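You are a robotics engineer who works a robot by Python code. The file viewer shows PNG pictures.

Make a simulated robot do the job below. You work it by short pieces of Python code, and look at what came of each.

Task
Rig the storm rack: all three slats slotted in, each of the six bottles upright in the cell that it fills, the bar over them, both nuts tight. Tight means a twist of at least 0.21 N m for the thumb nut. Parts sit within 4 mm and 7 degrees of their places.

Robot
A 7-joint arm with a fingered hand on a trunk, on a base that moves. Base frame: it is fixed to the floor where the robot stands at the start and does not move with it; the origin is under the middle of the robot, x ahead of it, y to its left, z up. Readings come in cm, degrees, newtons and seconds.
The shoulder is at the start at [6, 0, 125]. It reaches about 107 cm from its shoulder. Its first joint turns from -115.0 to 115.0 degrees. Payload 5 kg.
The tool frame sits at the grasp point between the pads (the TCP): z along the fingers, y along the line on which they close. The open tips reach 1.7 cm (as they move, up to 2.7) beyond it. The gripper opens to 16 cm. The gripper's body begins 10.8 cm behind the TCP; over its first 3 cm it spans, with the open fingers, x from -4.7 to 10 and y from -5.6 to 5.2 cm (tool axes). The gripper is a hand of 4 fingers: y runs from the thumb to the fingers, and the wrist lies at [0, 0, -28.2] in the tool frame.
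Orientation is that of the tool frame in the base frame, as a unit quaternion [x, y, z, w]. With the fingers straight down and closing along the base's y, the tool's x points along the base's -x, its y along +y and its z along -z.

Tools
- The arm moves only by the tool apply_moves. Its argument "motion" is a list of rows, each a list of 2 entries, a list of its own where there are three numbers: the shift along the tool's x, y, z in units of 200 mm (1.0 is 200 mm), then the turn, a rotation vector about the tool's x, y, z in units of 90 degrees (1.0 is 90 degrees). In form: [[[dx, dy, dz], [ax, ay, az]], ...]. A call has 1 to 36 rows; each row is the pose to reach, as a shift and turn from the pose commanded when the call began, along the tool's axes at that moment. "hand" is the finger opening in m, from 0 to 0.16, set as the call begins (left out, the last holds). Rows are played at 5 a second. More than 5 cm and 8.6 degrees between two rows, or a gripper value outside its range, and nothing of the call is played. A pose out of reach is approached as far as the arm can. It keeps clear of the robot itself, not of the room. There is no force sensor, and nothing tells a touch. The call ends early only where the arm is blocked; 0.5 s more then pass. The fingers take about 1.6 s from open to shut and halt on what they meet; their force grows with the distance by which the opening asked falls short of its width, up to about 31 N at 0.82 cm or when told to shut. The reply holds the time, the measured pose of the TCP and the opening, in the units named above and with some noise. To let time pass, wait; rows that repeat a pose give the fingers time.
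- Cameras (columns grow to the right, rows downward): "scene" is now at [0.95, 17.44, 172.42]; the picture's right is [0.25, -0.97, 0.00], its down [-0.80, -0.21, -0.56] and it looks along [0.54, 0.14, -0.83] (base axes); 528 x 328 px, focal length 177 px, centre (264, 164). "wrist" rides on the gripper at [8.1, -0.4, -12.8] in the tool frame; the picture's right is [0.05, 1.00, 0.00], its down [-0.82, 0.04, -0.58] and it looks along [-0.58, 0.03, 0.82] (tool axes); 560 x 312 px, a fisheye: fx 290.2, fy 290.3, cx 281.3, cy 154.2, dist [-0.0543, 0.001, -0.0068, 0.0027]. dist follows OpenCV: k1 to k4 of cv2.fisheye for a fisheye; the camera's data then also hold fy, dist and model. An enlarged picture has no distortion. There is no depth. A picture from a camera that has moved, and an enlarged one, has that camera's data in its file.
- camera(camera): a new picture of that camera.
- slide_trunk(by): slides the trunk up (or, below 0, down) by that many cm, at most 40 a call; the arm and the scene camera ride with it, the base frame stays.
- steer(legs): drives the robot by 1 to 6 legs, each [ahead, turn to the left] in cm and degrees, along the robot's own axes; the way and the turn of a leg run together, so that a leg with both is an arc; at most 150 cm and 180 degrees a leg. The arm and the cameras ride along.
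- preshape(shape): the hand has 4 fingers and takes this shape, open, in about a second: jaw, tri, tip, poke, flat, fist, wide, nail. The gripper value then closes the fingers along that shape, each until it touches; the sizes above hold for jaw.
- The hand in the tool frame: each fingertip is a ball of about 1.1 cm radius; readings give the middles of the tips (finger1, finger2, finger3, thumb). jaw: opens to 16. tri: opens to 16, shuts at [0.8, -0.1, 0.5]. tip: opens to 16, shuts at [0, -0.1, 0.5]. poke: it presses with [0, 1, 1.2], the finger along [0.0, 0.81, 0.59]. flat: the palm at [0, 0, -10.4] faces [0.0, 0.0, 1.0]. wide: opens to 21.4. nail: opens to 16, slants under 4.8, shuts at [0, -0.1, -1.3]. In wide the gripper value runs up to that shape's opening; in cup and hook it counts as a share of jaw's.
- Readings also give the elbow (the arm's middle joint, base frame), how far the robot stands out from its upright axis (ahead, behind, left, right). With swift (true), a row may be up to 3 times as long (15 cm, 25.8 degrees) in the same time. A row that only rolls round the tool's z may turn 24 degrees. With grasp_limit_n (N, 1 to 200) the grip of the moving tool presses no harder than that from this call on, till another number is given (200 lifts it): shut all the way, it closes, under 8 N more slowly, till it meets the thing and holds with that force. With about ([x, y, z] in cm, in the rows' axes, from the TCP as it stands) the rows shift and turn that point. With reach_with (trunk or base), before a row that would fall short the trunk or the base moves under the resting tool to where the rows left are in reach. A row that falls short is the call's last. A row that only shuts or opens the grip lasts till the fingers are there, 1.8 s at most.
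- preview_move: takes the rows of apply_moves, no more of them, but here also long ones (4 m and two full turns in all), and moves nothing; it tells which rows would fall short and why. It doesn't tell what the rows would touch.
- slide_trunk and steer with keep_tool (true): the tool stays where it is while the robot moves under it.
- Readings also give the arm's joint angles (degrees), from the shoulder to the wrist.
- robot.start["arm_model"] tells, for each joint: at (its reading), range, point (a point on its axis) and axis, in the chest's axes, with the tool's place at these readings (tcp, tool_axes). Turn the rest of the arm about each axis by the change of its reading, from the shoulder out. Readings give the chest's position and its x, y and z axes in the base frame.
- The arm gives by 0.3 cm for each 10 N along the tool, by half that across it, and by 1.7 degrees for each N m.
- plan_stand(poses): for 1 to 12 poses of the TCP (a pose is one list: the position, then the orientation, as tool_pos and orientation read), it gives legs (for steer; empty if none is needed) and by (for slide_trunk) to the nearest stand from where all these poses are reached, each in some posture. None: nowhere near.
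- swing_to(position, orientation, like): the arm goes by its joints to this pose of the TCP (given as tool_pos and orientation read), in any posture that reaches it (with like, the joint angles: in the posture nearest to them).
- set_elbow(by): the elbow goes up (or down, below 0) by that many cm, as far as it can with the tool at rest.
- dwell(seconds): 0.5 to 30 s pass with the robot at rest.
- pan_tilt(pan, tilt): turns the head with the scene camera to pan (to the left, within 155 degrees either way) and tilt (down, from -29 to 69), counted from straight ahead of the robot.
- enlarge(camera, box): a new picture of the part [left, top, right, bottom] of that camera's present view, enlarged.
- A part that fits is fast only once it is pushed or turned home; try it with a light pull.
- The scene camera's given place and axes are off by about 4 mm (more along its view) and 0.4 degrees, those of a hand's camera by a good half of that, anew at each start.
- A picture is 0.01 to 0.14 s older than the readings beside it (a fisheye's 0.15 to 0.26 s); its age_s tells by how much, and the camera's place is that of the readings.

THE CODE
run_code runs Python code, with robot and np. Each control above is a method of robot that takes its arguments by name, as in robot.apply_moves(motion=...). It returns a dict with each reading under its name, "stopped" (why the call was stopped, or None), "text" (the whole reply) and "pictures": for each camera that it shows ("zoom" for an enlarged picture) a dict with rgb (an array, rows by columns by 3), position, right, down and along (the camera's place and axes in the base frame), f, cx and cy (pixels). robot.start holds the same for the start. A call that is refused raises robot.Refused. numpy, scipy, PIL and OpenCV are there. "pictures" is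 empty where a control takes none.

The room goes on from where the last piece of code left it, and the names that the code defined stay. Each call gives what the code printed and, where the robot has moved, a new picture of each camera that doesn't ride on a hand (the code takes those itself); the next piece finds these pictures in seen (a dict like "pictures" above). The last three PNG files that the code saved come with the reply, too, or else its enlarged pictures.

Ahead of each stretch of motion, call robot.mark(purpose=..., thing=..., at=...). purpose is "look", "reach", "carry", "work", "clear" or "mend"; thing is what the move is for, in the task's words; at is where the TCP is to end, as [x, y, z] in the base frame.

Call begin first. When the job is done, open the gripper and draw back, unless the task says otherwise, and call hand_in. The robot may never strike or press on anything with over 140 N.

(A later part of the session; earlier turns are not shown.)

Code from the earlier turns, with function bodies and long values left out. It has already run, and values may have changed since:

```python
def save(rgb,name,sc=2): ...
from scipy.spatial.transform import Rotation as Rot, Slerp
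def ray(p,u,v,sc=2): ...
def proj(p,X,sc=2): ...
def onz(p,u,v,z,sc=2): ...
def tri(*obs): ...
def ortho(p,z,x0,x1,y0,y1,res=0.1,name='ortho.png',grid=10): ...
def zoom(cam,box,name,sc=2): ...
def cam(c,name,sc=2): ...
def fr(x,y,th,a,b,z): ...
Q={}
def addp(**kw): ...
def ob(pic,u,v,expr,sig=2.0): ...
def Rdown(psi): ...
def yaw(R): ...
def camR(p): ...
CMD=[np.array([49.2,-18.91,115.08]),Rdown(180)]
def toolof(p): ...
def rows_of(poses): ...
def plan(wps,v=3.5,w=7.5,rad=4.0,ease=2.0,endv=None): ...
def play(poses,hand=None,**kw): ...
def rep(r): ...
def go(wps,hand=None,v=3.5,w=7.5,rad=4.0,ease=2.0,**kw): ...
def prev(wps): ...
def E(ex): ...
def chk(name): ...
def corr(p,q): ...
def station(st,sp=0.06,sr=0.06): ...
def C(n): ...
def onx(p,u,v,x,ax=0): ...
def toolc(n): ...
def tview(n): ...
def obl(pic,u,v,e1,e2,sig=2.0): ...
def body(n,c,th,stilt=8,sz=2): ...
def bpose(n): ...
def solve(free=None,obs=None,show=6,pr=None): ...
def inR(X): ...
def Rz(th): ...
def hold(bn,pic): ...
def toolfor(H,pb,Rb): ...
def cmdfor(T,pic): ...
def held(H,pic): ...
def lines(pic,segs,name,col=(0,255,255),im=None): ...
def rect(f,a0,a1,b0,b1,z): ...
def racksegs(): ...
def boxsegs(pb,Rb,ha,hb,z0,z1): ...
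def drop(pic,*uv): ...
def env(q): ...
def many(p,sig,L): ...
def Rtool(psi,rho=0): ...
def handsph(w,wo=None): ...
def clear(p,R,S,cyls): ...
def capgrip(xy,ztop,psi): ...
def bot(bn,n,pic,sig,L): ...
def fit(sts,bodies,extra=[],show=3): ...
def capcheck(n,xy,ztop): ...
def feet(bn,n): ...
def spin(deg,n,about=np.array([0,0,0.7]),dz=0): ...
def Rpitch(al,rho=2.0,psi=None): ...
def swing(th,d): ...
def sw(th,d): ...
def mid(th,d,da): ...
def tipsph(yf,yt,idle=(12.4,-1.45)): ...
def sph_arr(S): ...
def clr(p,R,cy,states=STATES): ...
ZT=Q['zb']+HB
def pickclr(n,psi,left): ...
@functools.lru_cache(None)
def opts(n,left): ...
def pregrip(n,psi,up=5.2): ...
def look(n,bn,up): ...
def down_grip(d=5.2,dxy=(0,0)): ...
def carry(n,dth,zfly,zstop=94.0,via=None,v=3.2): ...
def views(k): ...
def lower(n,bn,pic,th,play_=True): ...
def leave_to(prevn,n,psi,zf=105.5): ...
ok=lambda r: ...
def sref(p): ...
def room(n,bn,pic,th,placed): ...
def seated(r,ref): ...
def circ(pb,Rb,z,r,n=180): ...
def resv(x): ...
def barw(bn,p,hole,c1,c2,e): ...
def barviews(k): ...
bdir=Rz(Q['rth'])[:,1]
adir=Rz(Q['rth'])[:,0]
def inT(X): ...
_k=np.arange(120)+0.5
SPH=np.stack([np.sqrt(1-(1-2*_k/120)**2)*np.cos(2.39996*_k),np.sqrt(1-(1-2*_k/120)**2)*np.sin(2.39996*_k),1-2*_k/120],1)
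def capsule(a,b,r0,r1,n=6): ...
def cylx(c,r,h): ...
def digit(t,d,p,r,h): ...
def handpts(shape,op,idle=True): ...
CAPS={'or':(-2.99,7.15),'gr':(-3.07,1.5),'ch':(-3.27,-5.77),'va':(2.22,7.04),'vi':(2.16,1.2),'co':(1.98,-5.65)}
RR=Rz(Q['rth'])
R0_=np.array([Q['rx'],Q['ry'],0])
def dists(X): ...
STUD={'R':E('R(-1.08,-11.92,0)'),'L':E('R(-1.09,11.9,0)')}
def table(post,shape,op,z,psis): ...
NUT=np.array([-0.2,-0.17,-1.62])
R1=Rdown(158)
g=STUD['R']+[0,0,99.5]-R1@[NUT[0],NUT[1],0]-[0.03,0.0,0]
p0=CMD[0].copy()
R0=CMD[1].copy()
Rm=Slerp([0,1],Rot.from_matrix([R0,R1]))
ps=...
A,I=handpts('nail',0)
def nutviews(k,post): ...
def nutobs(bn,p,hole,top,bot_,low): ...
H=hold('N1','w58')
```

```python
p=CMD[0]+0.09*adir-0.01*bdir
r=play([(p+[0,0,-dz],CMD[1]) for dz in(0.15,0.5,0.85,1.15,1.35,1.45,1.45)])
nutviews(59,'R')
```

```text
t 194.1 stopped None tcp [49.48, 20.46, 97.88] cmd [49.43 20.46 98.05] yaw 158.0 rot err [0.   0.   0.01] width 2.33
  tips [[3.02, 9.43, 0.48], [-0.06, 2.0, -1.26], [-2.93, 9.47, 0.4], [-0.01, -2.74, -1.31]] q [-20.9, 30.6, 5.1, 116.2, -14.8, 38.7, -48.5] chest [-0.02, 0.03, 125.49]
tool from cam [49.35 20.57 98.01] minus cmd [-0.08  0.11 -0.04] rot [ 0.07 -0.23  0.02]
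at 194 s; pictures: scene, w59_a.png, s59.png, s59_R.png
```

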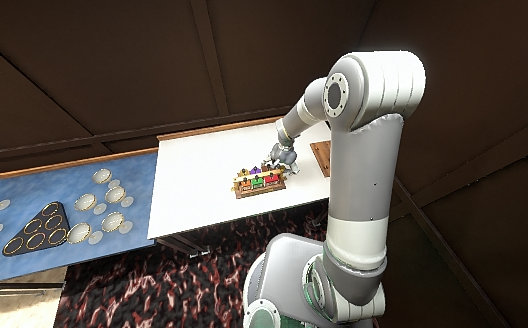

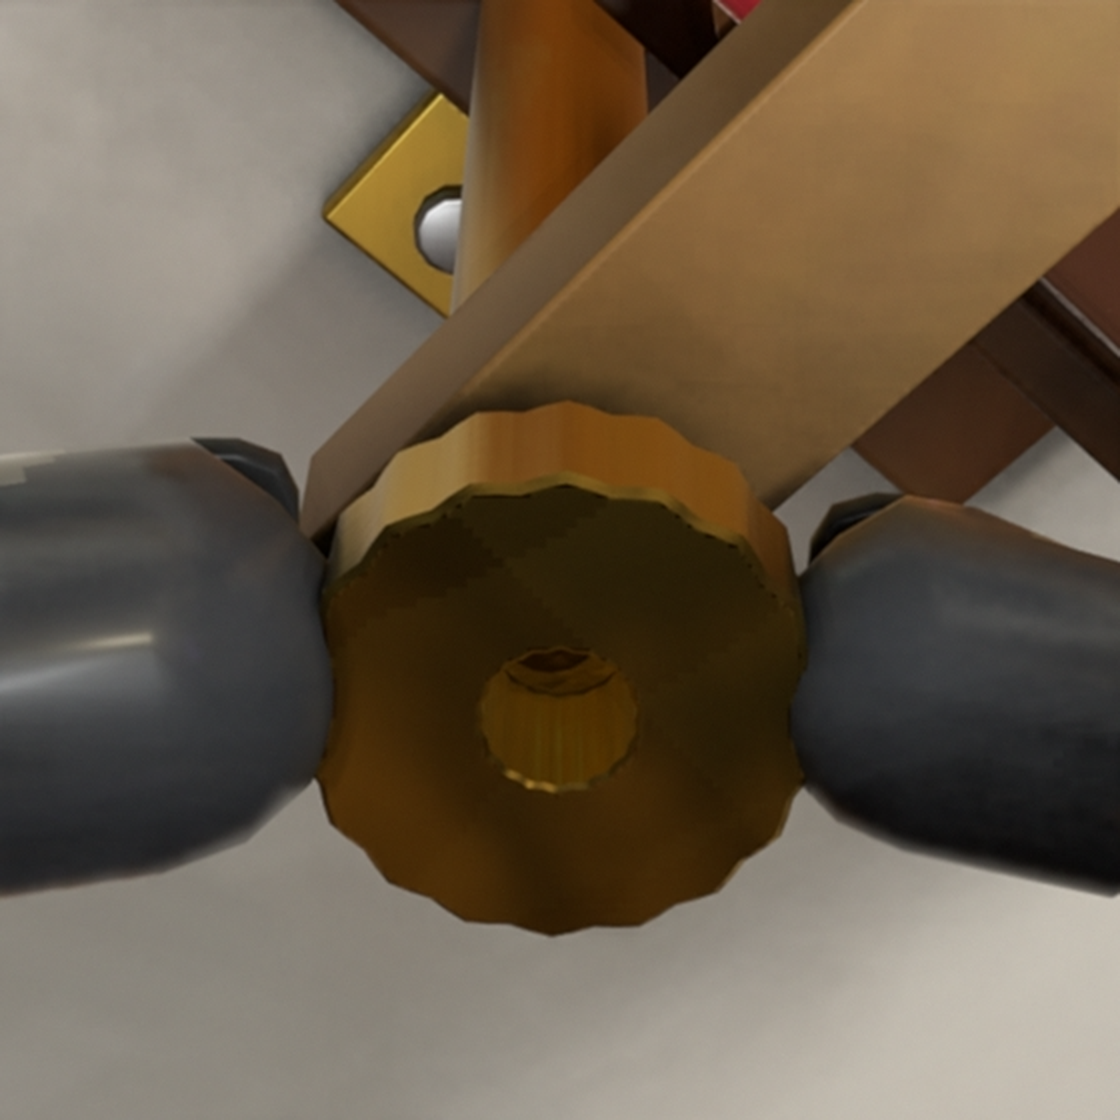

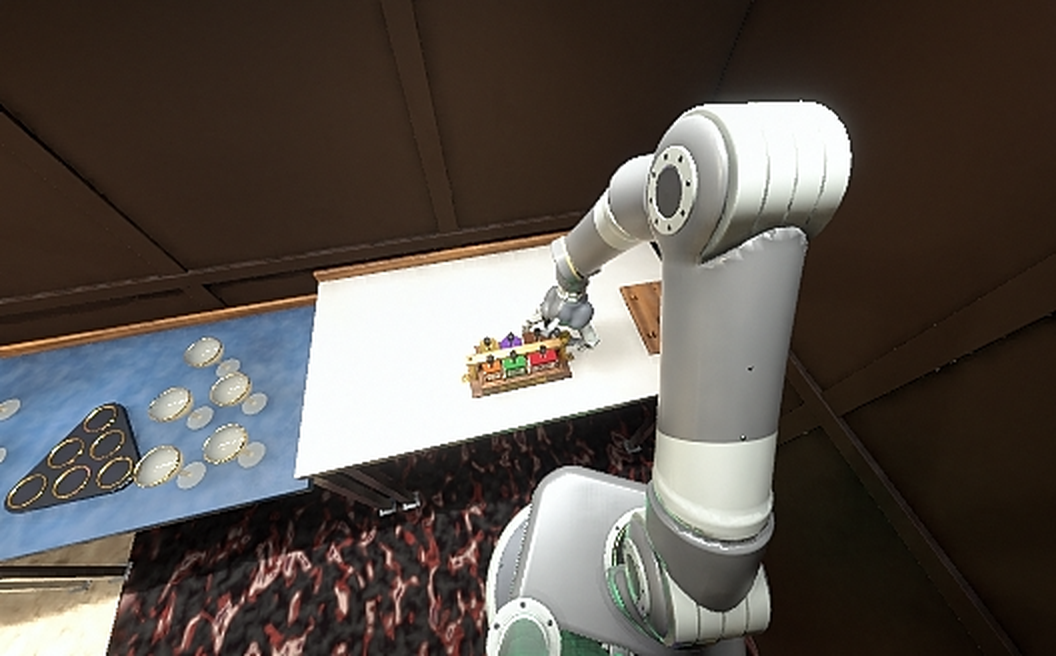

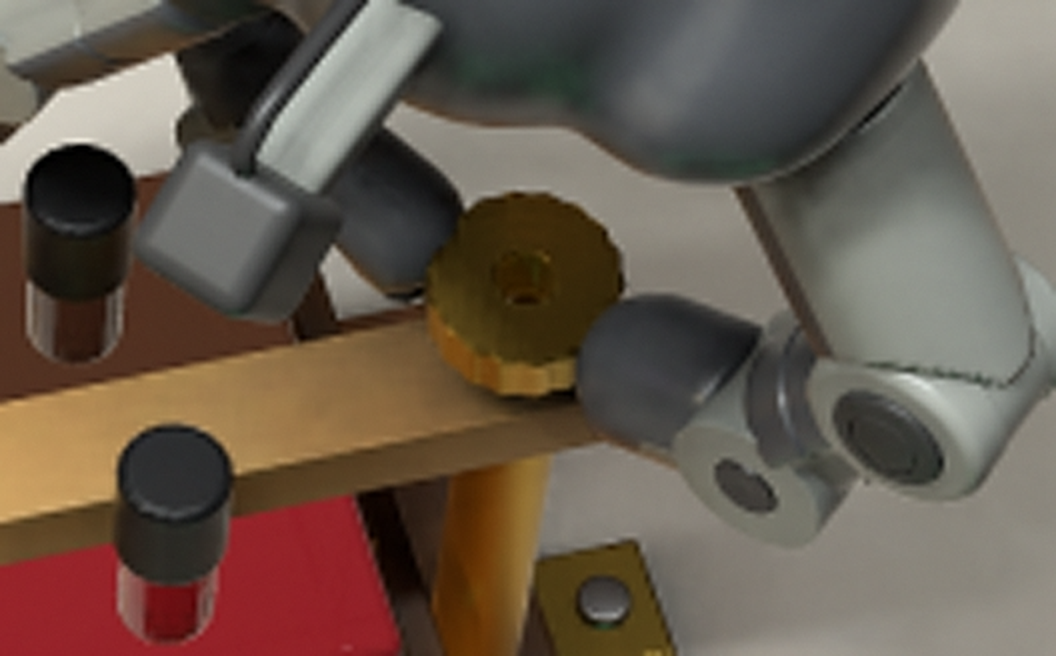

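```python
body('N2',STUD['R']+[0,0,99.6],157,stilt=15)
nutobs('N2','w59_a',(558,720),(567,471),(552,937),(570,400))
many('w59_a',2,[(311,455,'YS(-barW,-barL,zt-zbar)'),(455,229,'R(0,-Bs,zsc)')])
for u,v,s in[(865,3,-1),(470,388,-1),(1117,208,1),(775,509,1)]: obl('w59_a',u,v,'YS(%d*barW,-12,0)'%s,'YS(%d*barW,-6,0)'%s,2)
many('s59_R',3,[(524,277,'N2(0,0,0)'),(603,601,'R(0,-Bs,zsc)'),(174,473,'R(-3.27,-5.77,99.55)'),(80,189,'R(1.98,-5.65,99.55)')])
fit(['w59','s59'],['N2'],show=6)
H=hold('N2','w59'); print('hold',H[0],'top',inR(E('N2(0,0,0)')),'mid',inR(E('N2(0,0,-0.4)')),'bottom',inR(E('N2(0,0,-1.5)')),'tool-cmd',toolc('w59')[0]-CMD[0])
for e in('N2(0,0,0)','N2(0,0,-1.5)','R(ap,-Bp,zp)'): pt,Rt=toolc('w59'); print(e,Rt.T@(E(e)-pt))
for e in('N1(0,0,0)','N1(0,0,-1.5)','R(ap,-Bp,zp)'): pt,Rt=toolc('w58'); print(e,Rt.T@(E(e)-pt))
for p in('w58_a','w59_a'):
    S=[(E('R(ap,-Bp,87)'),E('R(ap,-Bp,101)'))]
    for z,r_ in((Q['zp'],0.3),(97.27,0.4)): X=circ(E('R(ap,-Bp,%g)'%z),np.eye(3),0,r_,30); S+=list(zip(X[:-1],X[1:]))
    pb,Rb=bpose('N1' if p=='w58_a' else 'N2')
    for z,r_ in((0,1.52),(0,0.46),(-1.03,1.52),(-1.5,0.46)): X=circ(pb,Rb,z,r_,30); S+=list(zip(X[:-1],X[1:]))
    lines(p,S,p+'_o.png')
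```

```text
w59_dx=-0.07±0.06, w59_ex=0.06±0.09, w59_dy=-0.03±0.04, w59_ey=-0.23±0.16, w59_dz=-0.05±0.07, w59_ez=0.06±0.10, s59_dx=0.02±0.05, s59_ex=-0.01±0.03, s59_dy=-0.02±0.04, s59_ey=-0.02±0.03, s59_dz=-0.00±0.05, s59_ez=-0.01±0.04, N2x=49.26±0.07, N2y=20.37±0.03, N2z=99.78±0.11, N2th=159.03±0.41, N2pi=6.60±1.03, N2ro=-1.23±1.16
rms 1.4873793851050936
w59_a (865, 3) (YS(-1*barW,-12,0),YS(-1*barW,-6,0)) [5.39 0.  ]
w59_a (455, 229) R(0,-Bs,zsc) [2.   4.36]
s59_R (524, 277) N2(0,0,0) [-6.74 -0.17]
s59_R (80, 189) R(1.98,-5.65,99.55) [5.8  2.01]
s59_R (174, 473) R(-3.27,-5.77,99.55) [ 4.82 -0.65]
w59_a (470, 388) (YS(-1*barW,-12,0),YS(-1*barW,-6,0)) [3.01 0.  ]
hold [-0.01 -0.2  -1.79] top [ -1.21 -11.65  99.78] mid [ -1.17 -11.68  99.38] bottom [ -1.07 -11.76  98.29] tool-cmd [-0.1   0.1  -0.06]
N2(0,0,0) [-0.01 -0.2  -1.79]
N2(0,0,-1.5) [-0.18 -0.17 -0.3 ]
R(ap,-Bp,zp) [-0.3  -0.27 -0.44]
N1(0,0,0) [-0.06 -0.14 -1.79]
N1(0,0,-1.5) [-0.02 -0.13 -0.29]
R(ap,-Bp,zp) [-0.18 -0.04  0.71]
at 194 s; pictures: w58_a_o.png, w59_a_o.png
```

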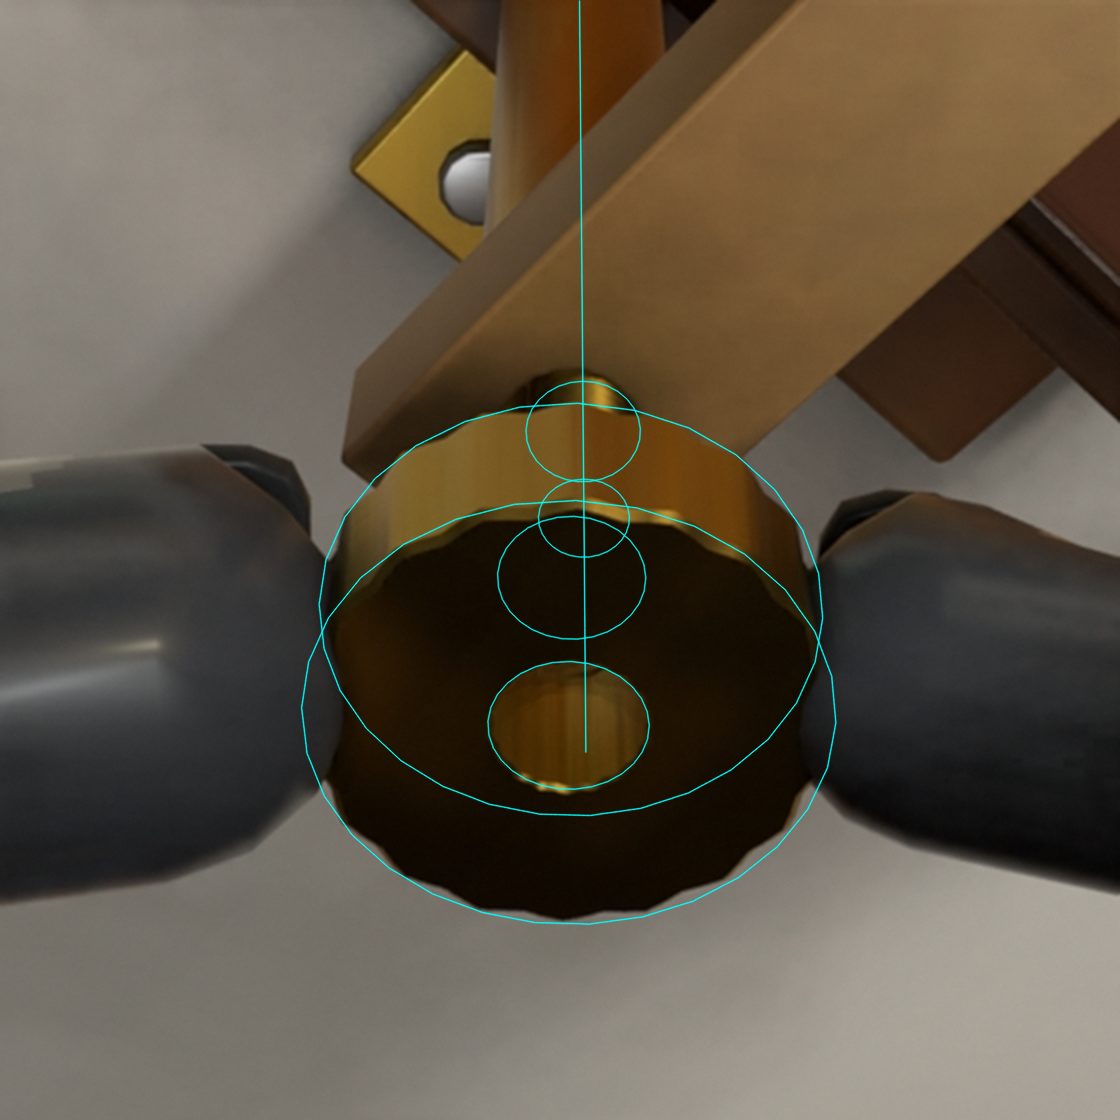

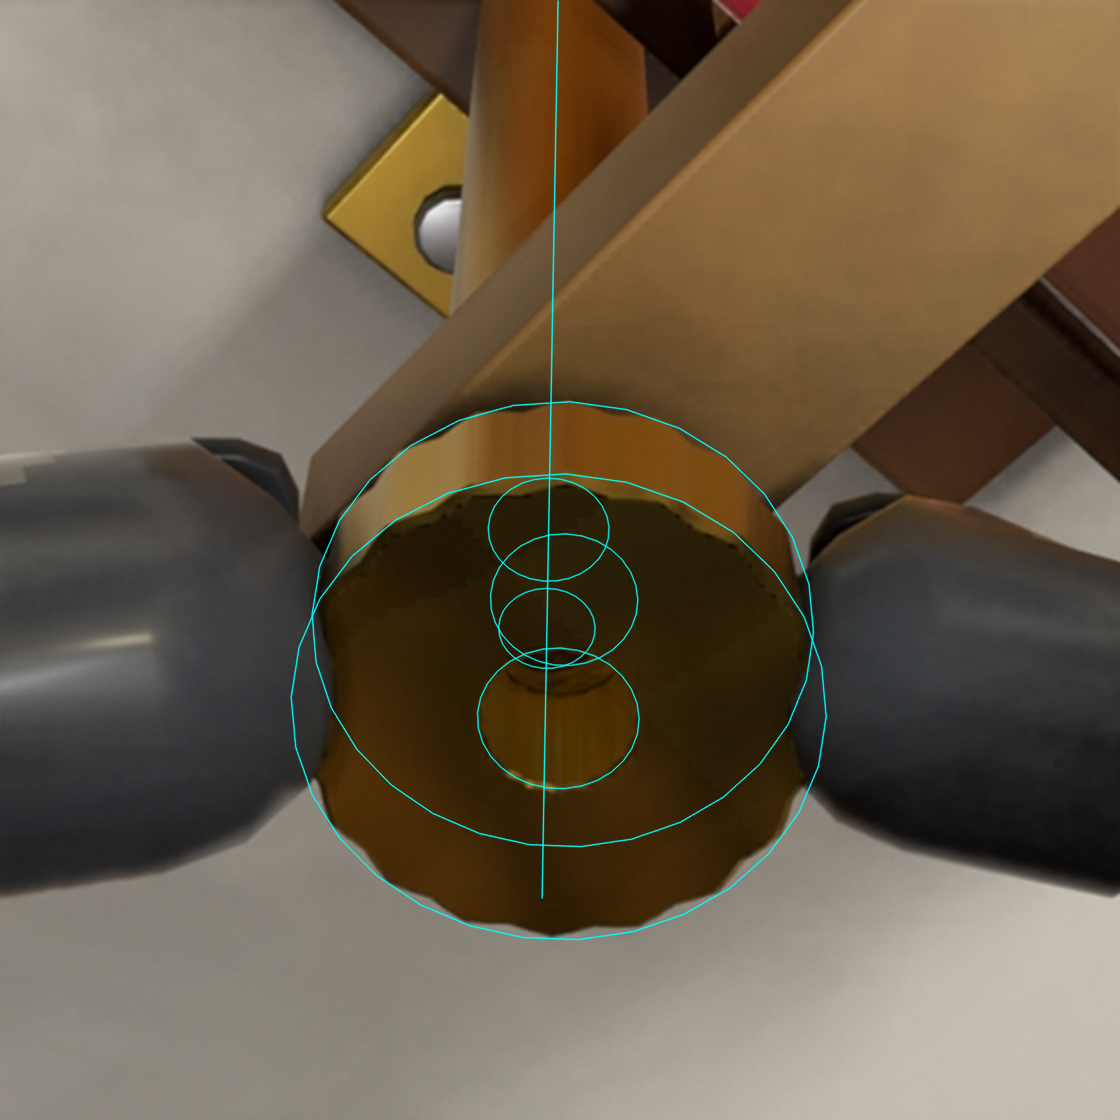

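```python
d=CMD[1]@[-0.23,-0.10,0]; p=CMD[0].copy()
r=play([(p+d*0.6,CMD[1]),(p+d+[0,0,-0.05],CMD[1]),(p+d+[0,0,-0.15],CMD[1]),(p+d+[0,0,-0.2],CMD[1]),(p+d+[0,0,-0.2],CMD[1])])
nutviews(60,'R')
```

```text
t 195.2 stopped None tcp [49.49, 20.37, 97.69] cmd [49.6  20.28 97.85] yaw 158.0 rot err [0.   0.   0.01] width 2.32
  tips [[3.02, 9.43, 0.48], [-0.06, 2.0, -1.26], [-2.93, 9.47, 0.4], [-0.01, -2.74, -1.31]] q [-20.7, 30.9, 5.1, 116.1, -14.8, 38.5, -48.5] chest [-0.02, 0.04, 125.49]
tool from cam [49.52 20.36 97.71] minus cmd [-0.08  0.08 -0.14] rot [ 0.04 -0.03  0.05]
at 195 s; pictures: scene, w60_a.png, s60.png, s60_R.png
```

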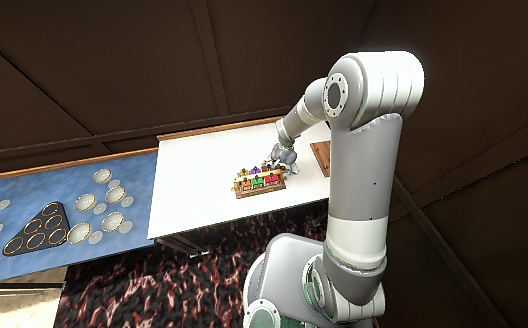

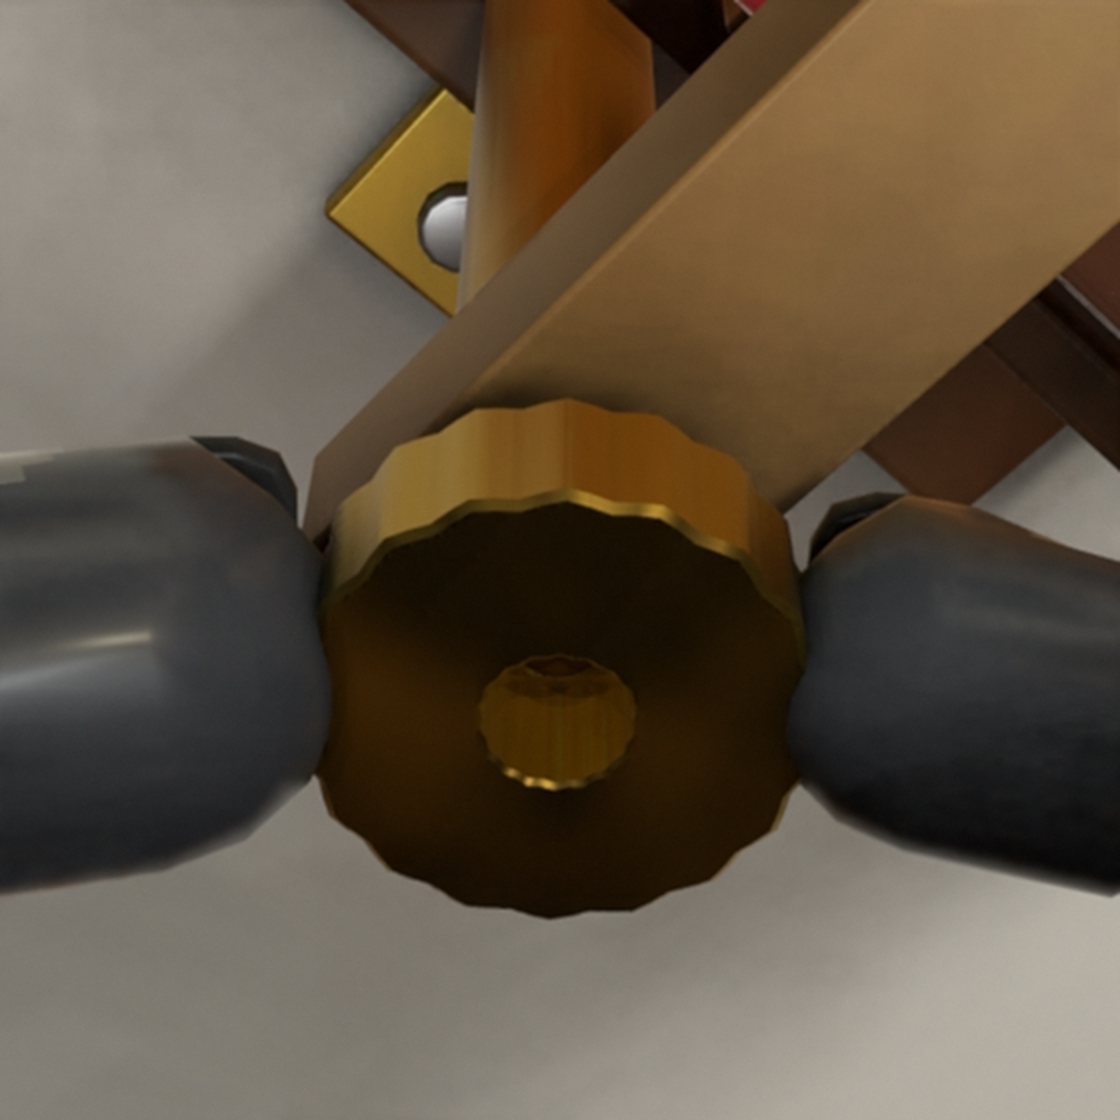

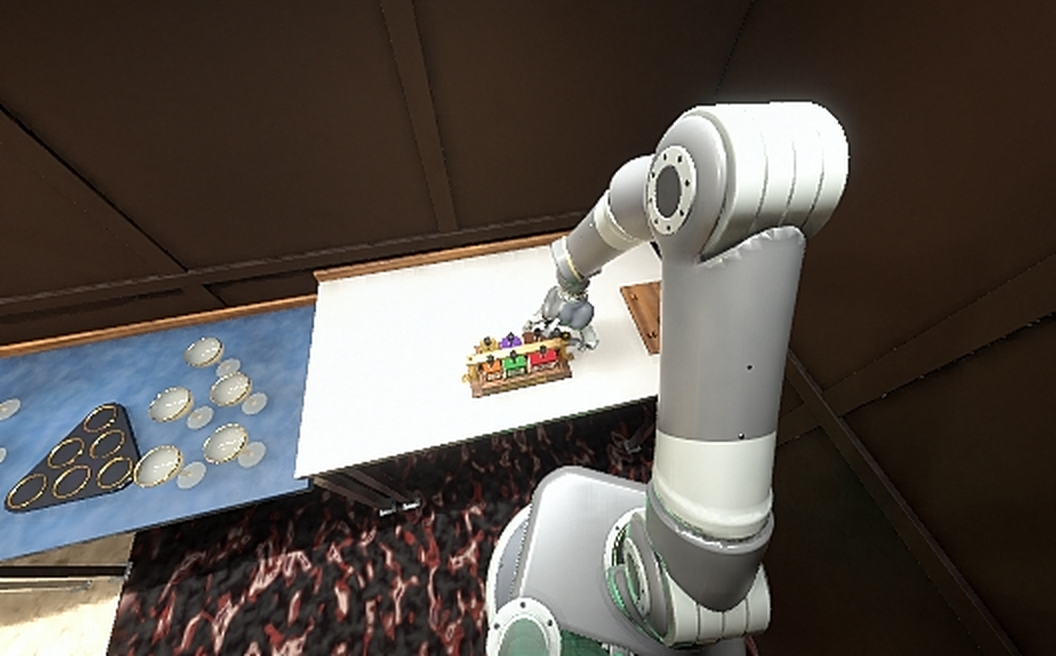

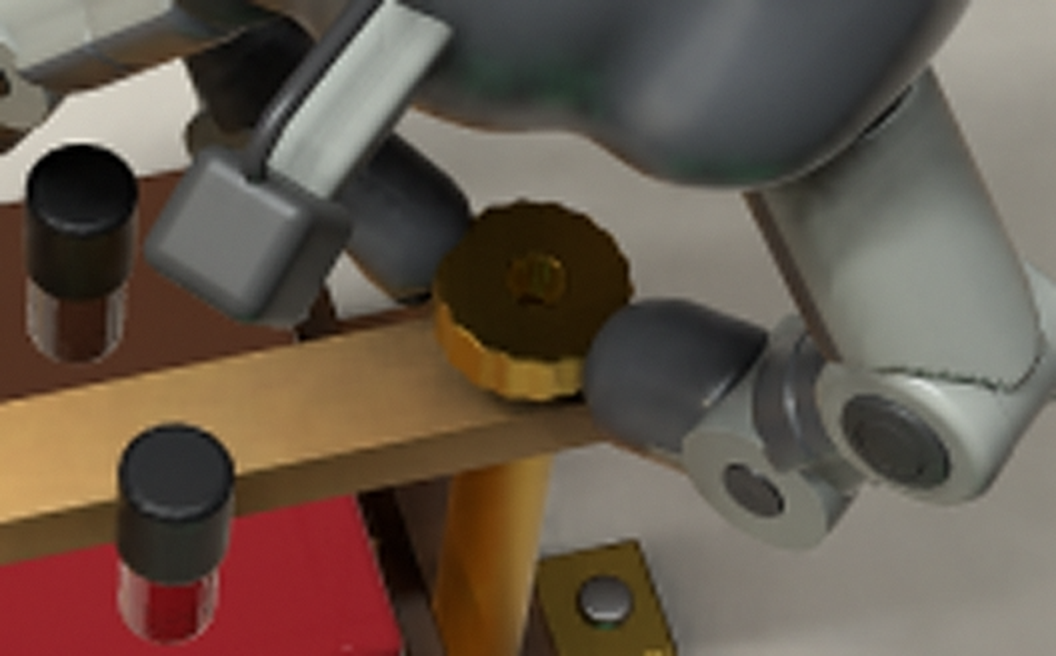

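```python
def turn(deg,dz,ab,step=8.0,ease=1.0):
    p0,R0=CMD[0].copy(),CMD[1].copy(); c=p0+R0@ab; T=abs(deg)/step; N=int(np.ceil(T+ease)); e=min(N-T,N/2); t=np.arange(1,N+1.)
    s=np.where(t<e,t*t/(2*e),np.where(t>N-e,(N-e)-(N-t)**2/(2*e),t-e/2)); s/=s[-1]
    return [(c-Rz(deg*f)@R0@ab+[0,0,dz*f],Rz(deg*f)@R0) for f in s]
robot.mark(purpose='work',thing='thumb nut',at=CMD[0].round(1).tolist())
AB=np.array([-0.12,-0.2,0])
r=play(turn(-80,-0.25,AB))
nutviews(61,'R')
```

```text
t 197.8 stopped None tcp [49.8, 20.01, 97.55] cmd [49.86 20.13 97.6 ] yaw 78.1 rot err [ 0.09  0.07 -0.07] width 2.41
  tips [[3.02, 9.43, 0.48], [-0.01, 1.94, -1.37], [-2.93, 9.47, 0.4], [-0.01, -2.74, -1.31]] q [-36.4, 32.0, -13.8, 115.7, 3.2, 39.2, 15.4] chest [-0.1, 0.04, 125.45]
tool from cam [49.69 20.17 97.58] minus cmd [-0.17  0.04 -0.02] rot [ 0.01  0.01 -0.04]
at 198 s; pictures: scene, w61_a.png, s61.png, s61_R.png
```

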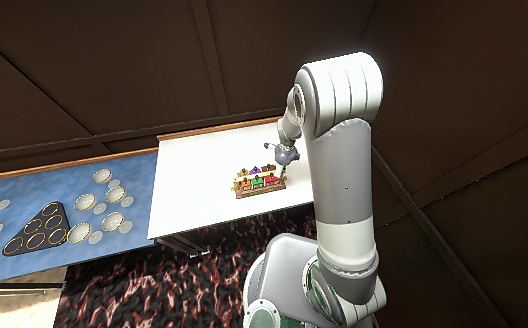

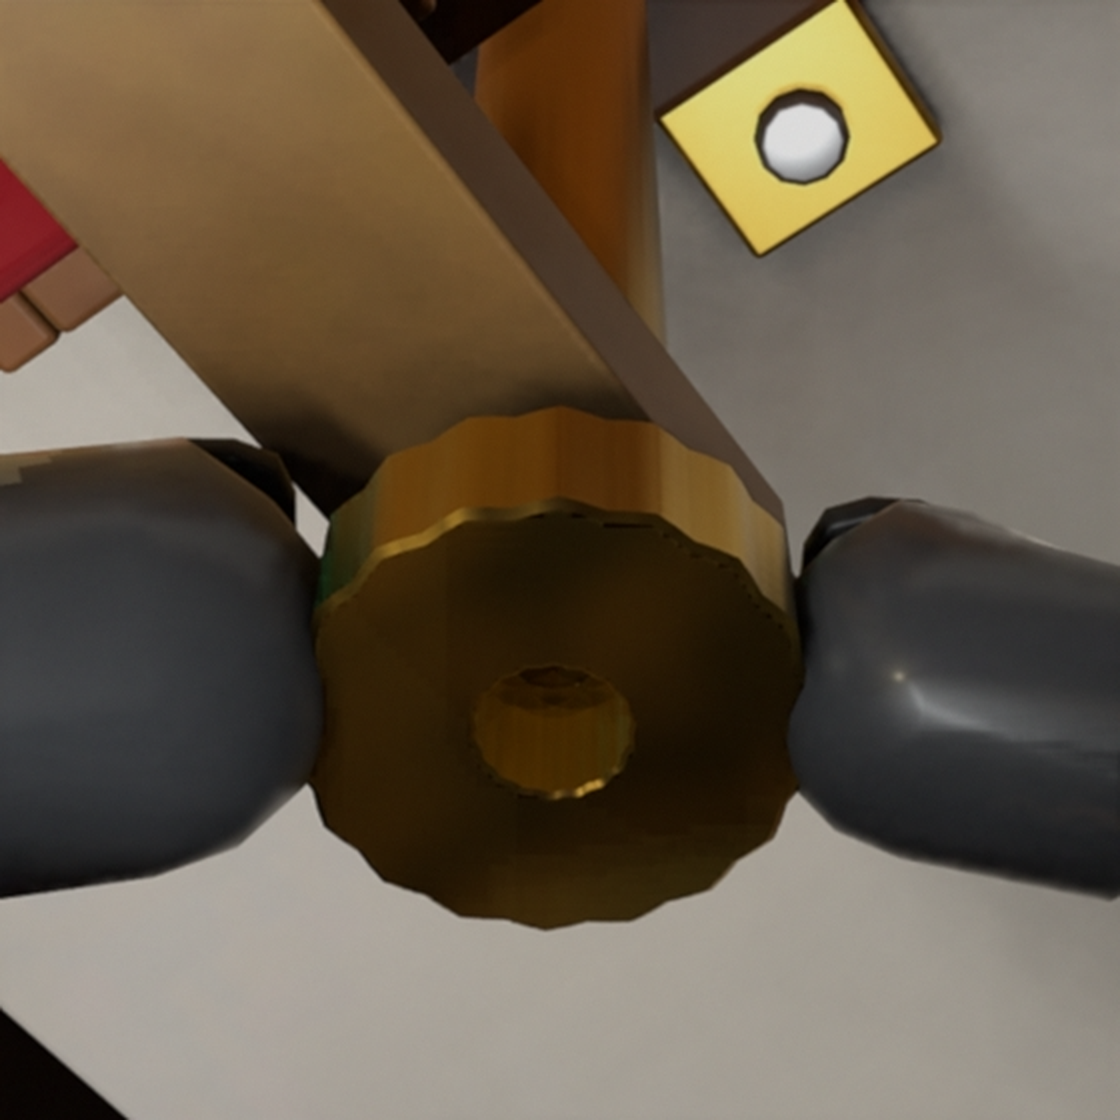

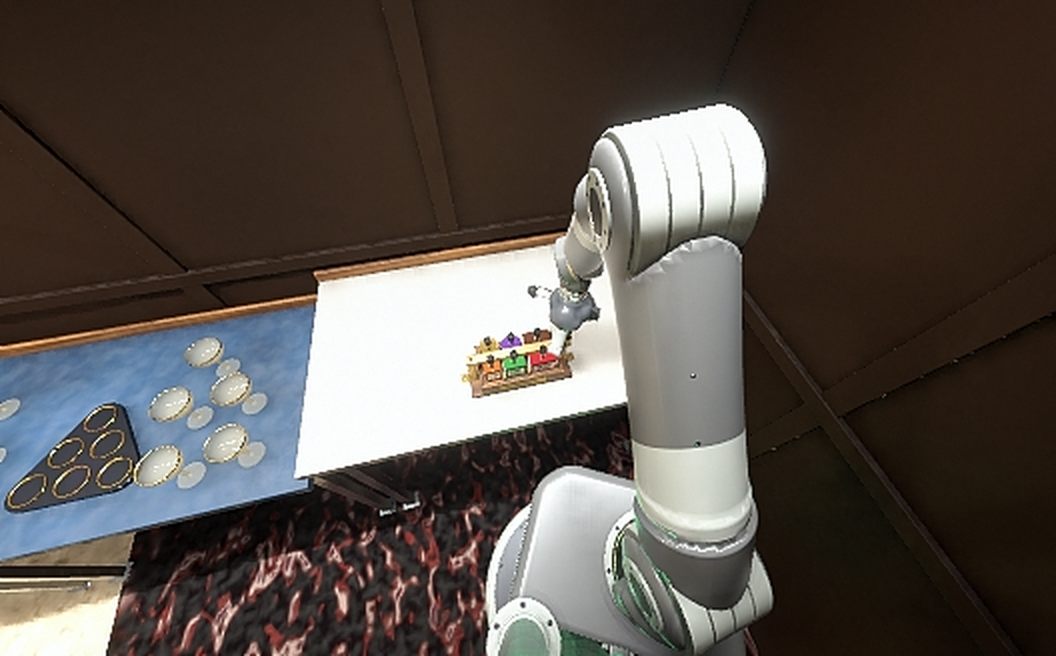

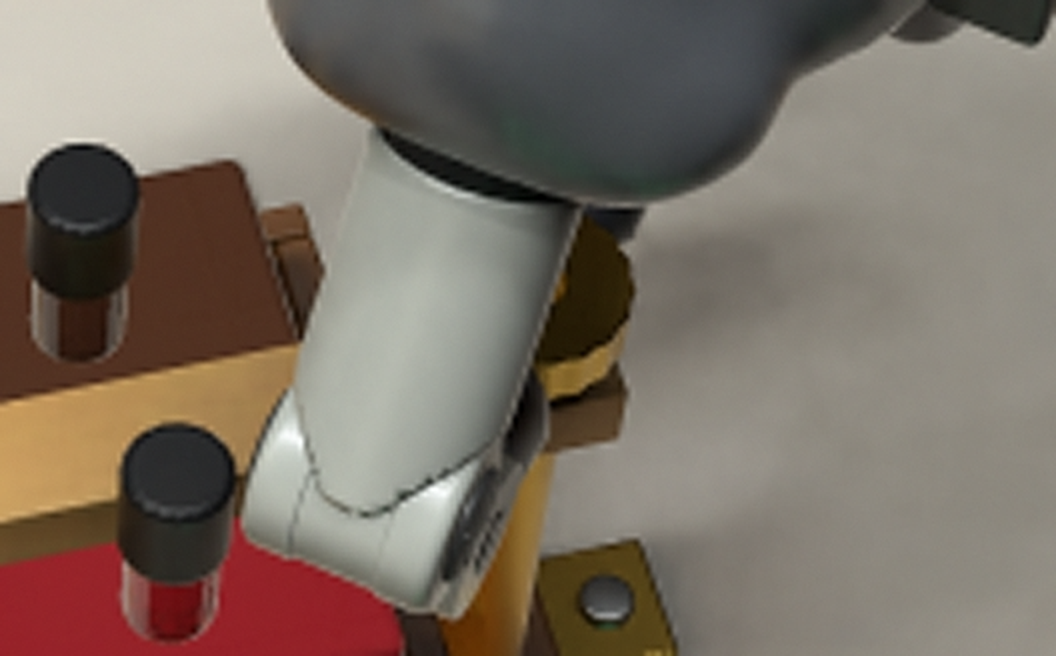

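```python
def dists(X):
    Y=(X-R0_)@RR; dc=99
    for a,b in CAPS.values():
        dr=np.hypot(Y[:,0]-a,Y[:,1]-b)-0.87; dz=Y[:,2]-ZT; d=np.where((dr<0)&(dz<0),np.maximum(dr,dz),np.hypot(np.maximum(dr,0),np.maximum(dz,0))); dc=min(dc,d.min())
    def box(c,h): q=np.abs(Y-c)-h; return (np.linalg.norm(np.maximum(q,0),axis=1)+np.minimum(q.max(1),0)).min()
    return dc,min(box([-1.13,0,96.6],[1.05,13.2,0.67]),box([0,0,91],[4.9,9.3,4.45]))
print('R tip closed z99.2'); table('R','tip',0,99.2,range(180,-70,-15))
print('R tip open z99.2'); table('R','tip',0.55,99.2,range(180,-70,-15))
print('L tip closed z99.2'); table('L','tip',0,99.2,range(340,60,-12))
zoom('wrist',[262,141,298,177],'w61_h'); print(r['text'])
```

```text
R tip closed z99.2
 180 pinch cap 1.02 bar 0.30 | idle cap 0.00 bar 0.59
 165 pinch cap 0.91 bar 0.42 | idle cap 0.89 bar 2.16
 150 pinch cap 1.73 bar 0.62 | idle cap 1.50 bar 2.23
 135 pinch cap 2.97 bar 0.71 | idle cap 2.66 bar 2.93
 120 pinch cap 3.97 bar 0.80 | idle cap 4.27 bar 3.74
 105 pinch cap 3.19 bar 0.77 | idle cap 6.01 bar 4.48
  90 pinch cap 2.19 bar 0.61 | idle cap 7.72 bar 5.72
  75 pinch cap 1.35 bar 0.41 | idle cap 9.08 bar 7.24
  60 pinch cap 1.22 bar 0.27 | idle cap 10.32 bar 7.37
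  45 pinch cap 1.35 bar 0.26 | idle cap 11.46 bar 7.38
  30 pinch cap 1.17 bar 0.26 | idle cap 12.41 bar 7.50
  15 pinch cap 1.56 bar 0.26 | idle cap 11.83 bar 7.37
   0 pinch cap 1.72 bar 0.28 | idle cap 10.86 bar 7.30
 -15 pinch cap 1.52 bar 0.42 | idle cap 9.74 bar 7.33
 -30 pinch cap 1.91 bar 0.61 | idle cap 8.55 bar 7.31
 -45 pinch cap 2.84 bar 0.76 | idle cap 7.12 bar 6.47
 -60 pinch cap 3.84 bar 0.85 | idle cap 5.48 bar 5.70
R tip open z99.2
 180 pinch cap 0.59 bar 0.31 | idle cap 0.00 bar 1.73
 165 pinch cap 0.52 bar 0.63 | idle cap 1.65 bar 3.06
 150 pinch cap 1.60 bar 0.86 | idle cap 2.95 bar 3.46
 135 pinch cap 2.97 bar 1.09 | idle cap 3.99 bar 4.54
 120 pinch cap 4.06 bar 1.20 | idle cap 5.52 bar 5.46
 105 pinch cap 3.20 bar 1.12 | idle cap 7.07 bar 6.20
  90 pinch cap 2.12 bar 0.94 | idle cap 8.33 bar 7.40
  75 pinch cap 1.06 bar 0.63 | idle cap 9.63 bar 8.69
  60 pinch cap 0.78 bar 0.37 | idle cap 10.86 bar 8.70
  45 pinch cap 0.87 bar 0.26 | idle cap 12.00 bar 8.71
  30 pinch cap 0.75 bar 0.26 | idle cap 12.94 bar 8.85
  15 pinch cap 1.13 bar 0.26 | idle cap 12.37 bar 8.71
   0 pinch cap 1.27 bar 0.33 | idle cap 11.41 bar 8.64
 -15 pinch cap 1.11 bar 0.58 | idle cap 10.29 bar 8.66
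 -30 pinch cap 1.66 bar 0.92 | idle cap 9.10 bar 8.64
 -45 pinch cap 2.79 bar 1.16 | idle cap 7.86 bar 8.21
 -60 pinch cap 3.84 bar 1.25 | idle cap 6.71 bar 7.44
L tip closed z99.2
 340 pinch cap 0.13 bar 0.44 | idle cap 1.46 bar 2.43
 328 pinch cap 1.04 bar 0.64 | idle cap 3.21 bar 3.36
 316 pinch cap 1.82 bar 0.76 | idle cap 3.93 bar 4.42
 304 pinch cap 2.55 bar 0.84 | idle cap 4.76 bar 5.29
 292 pinch cap 2.19 bar 0.85 | idle cap 5.73 bar 5.86
 280 pinch cap 1.40 bar 0.75 | idle cap 6.76 bar 6.52
 268 pinch cap 0.78 bar 0.63 | idle cap 7.80 bar 7.31
 256 pinch cap 0.71 bar 0.48 | idle cap 8.62 bar 7.30
 244 pinch cap 0.76 bar 0.37 | idle cap 9.40 bar 7.32
 232 pinch cap 0.78 bar 0.26 | idle cap 10.11 bar 7.30
 220 pinch cap 0.63 bar 0.26 | idle cap 10.71 bar 7.36
 208 pinch cap 0.28 bar 0.26 | idle cap 11.15 bar 7.50
 196 pinch cap 0.16 bar 0.26 | idle cap 10.56 bar 7.39
 184 pinch cap 0.14 bar 0.26 | idle cap 9.74 bar 7.34
 172 pinch cap 0.28 bar 0.33 | idle cap 8.87 bar 7.37
 160 pinch cap 0.33 bar 0.46 | idle cap 7.97 bar 7.15
 148 pinch cap 0.87 bar 0.60 | idle cap 6.82 bar 5.93
 136 pinch cap 1.61 bar 0.71 | idle cap 5.63 bar 4.86
 124 pinch cap 2.24 bar 0.79 | idle cap 4.48 bar 4.06
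 112 pinch cap 2.38 bar 0.81 | idle cap 3.46 bar 3.57
 100 pinch cap 1.49 bar 0.72 | idle cap 2.68 bar 2.90
  88 pinch cap 0.53 bar 0.59 | idle cap 2.05 bar 2.29
  76 pinch cap 0.08 bar 0.49 | idle cap 0.83 bar 2.16
  64 pinch cap 0.22 bar 0.35 | idle cap -0.80 bar 1.60
time: 197.8
tool_pos: [49.8, 20.01, 97.55]
orientation: [0.777, 0.63, 0.0, -0.001]
width: 2.41
shape: nail
fingertips: [[3.02, 9.43, 0.48], [-0.01, 1.94, -1.37], [-2.93, 9.47, 0.4], [-0.01, -2.74, -1.31]]
joint angles: [-36.4, 32.0, -13.8, 115.7, 3.2, 39.2, 15.4]
elbow: [26.0, 13.18, 155.91]
joints allow a turn about the tool's z of: [240.0, -230.0]
trunk travel left (down, up): [-85.9, 13.1]
robot x, y, heading: [-0.09, 0.15, 0.1]
stands out: [61.1, 30.2, 34.5, 34.5]
chest position: [-0.1, 0.04, 125.45]
chest axes: [[1.0, 0.0001, 0.0003], [-0.0001, 1.0, 0.0], [-0.0003, 0.0, 1.0]]
head pan, tilt: [14.4, 56.1]
at 198 s; pictures: w61_h.png
```

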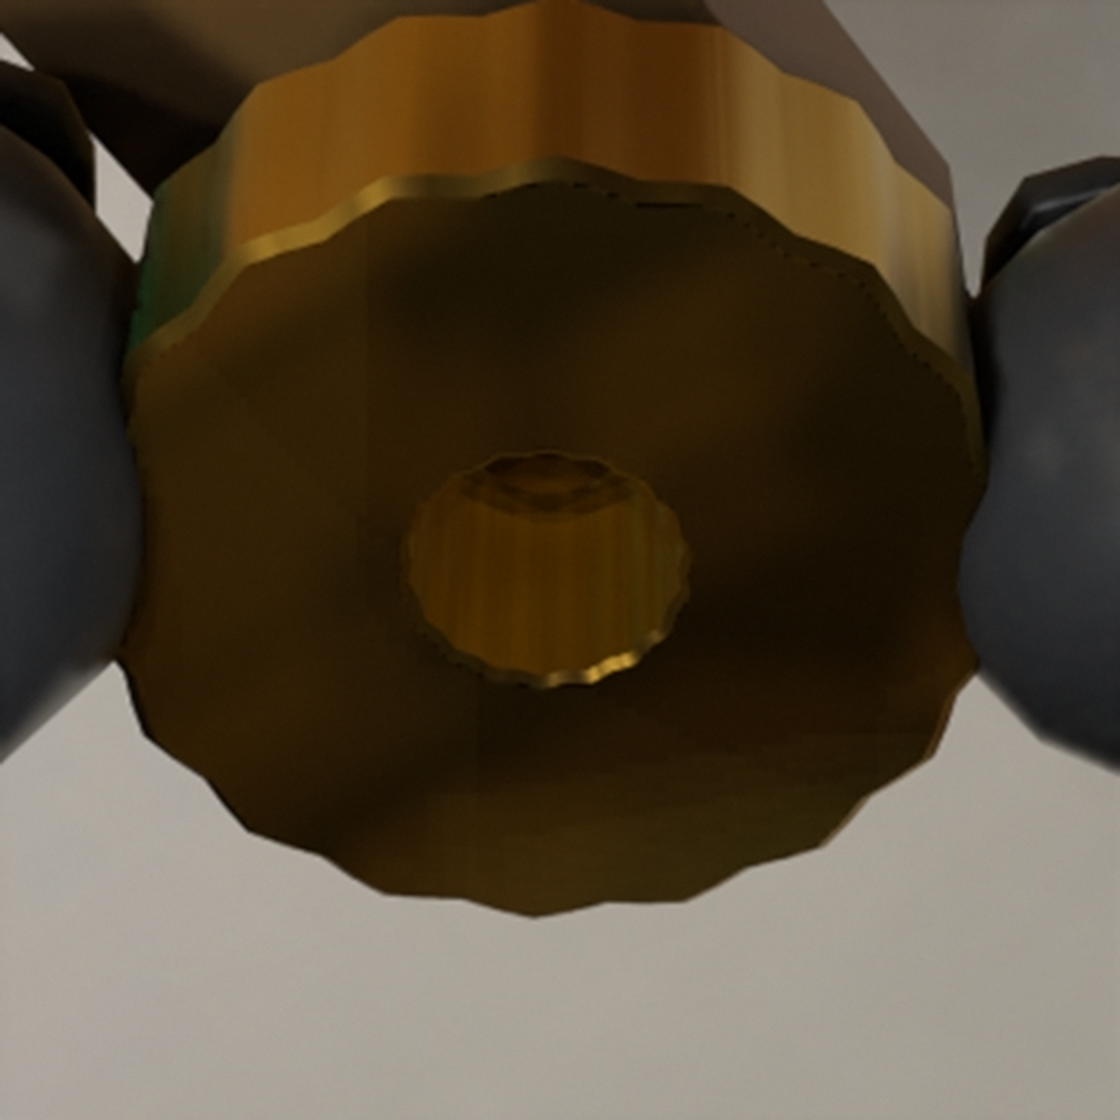

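```python
robot.mark(purpose='work',thing='thumb nut',at=[49.5,20.1,99.4])
play([(CMD[0],CMD[1])],hand=3.8)
CS={'R':np.array([49.56,20.08,0])}; ABT=np.array([0,-0.08,0])
def at(post,psi,z): R=Rdown(psi); return (CS[post]+[0,0,z]-R@ABT,R)
ps=plan([(CMD[0]+[0,0,2.4],Rdown(84)),at('R',150,102.6)],v=[1.2,1.2],w=8,rad=[1],ease=1.5); print(len(ps))
A,I=handpts('nail',0.55); print([round(float(min(*dists(p+A@R.T),*dists(p+I@R.T))),1) for p,R in ps])
r=play(ps)
r=robot.preshape(shape='tip'); rep(r)
ps=plan([at('R',158,102.4),at('R',165,99.5)],v=[1,0.9],w=1.6,rad=[0.2],ease=1.5); print(len(ps))
r=play(ps+[ps[-1]],hand=3.8)
nutviews(62,'R')
```

```text
t 199.5 stopped None tcp [49.81, 19.95, 97.37] cmd [49.86 20.13 97.6 ] yaw 78.2 rot err [ 0.09  0.07 -0.23] width 3.75
  tips [[2.95, 12.43, -1.45], [0.08, 2.92, -1.17], [-3.01, 12.36, -1.54], [-0.02, -3.24, -1.48]] q [-36.3, 32.1, -13.8, 115.7, 3.2, 39.1, 15.2] chest [-0.05, 0.06, 125.45]
12
[1.1, 1.4, 2.1, 2.9, 3.7, 4.1, 4.4, 4.7, 4.7, 4.5, 4.4, 4.4]
t 202.3 stopped None tcp [49.62, 20.13, 102.49] cmd [ 49.6   20.15 102.6 ] yaw 150.1 rot err [-0.03 -0.11 -0.09] width 3.75
  tips [[3.06, 12.46, -1.47], [0.08, 2.92, -1.17], [-3.01, 12.36, -1.54], [-0.02, -3.24, -1.48]] q [-22.3, 25.4, 2.9, 115.6, -13.8, 45.4, -45.5] chest [-0.06, 0.05, 125.45]
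t 203.2 stopped None tcp [49.65, 20.13, 102.48] cmd [ 49.6   20.15 102.6 ] yaw 150.0 rot err [-0.03 -0.11  0.02] width 15.99
  tips [[3.06, 12.46, -1.47], [-0.01, 8.99, 0.69], [-3.01, 12.36, -1.54], [0.02, -8.91, 0.66]] q [-22.3, 25.4, 2.8, 115.5, -13.8, 45.4, -45.3] chest [-0.05, 0.06, 125.45]
11
t 206.1 stopped None tcp [49.51, 20.07, 99.26] cmd [49.58 20.16 99.5 ] yaw 164.7 rot err [ 0.23 -0.03  0.29] width 3.8
  tips [[3.0, 12.23, -1.37], [0.01, 2.44, 0.47], [-2.97, 11.96, -0.99], [0.04, -3.24, 0.26]] q [-21.0, 29.1, 4.6, 115.8, -14.7, 41.1, -57.2] chest [-0.06, 0.06, 125.4]
tool from cam [49.7  20.25 99.31] minus cmd [ 0.12  0.09 -0.19] rot [0.25 0.03 0.08]
at 206 s; pictures: scene, w62_a.png, s62.png, s62_R.png
```

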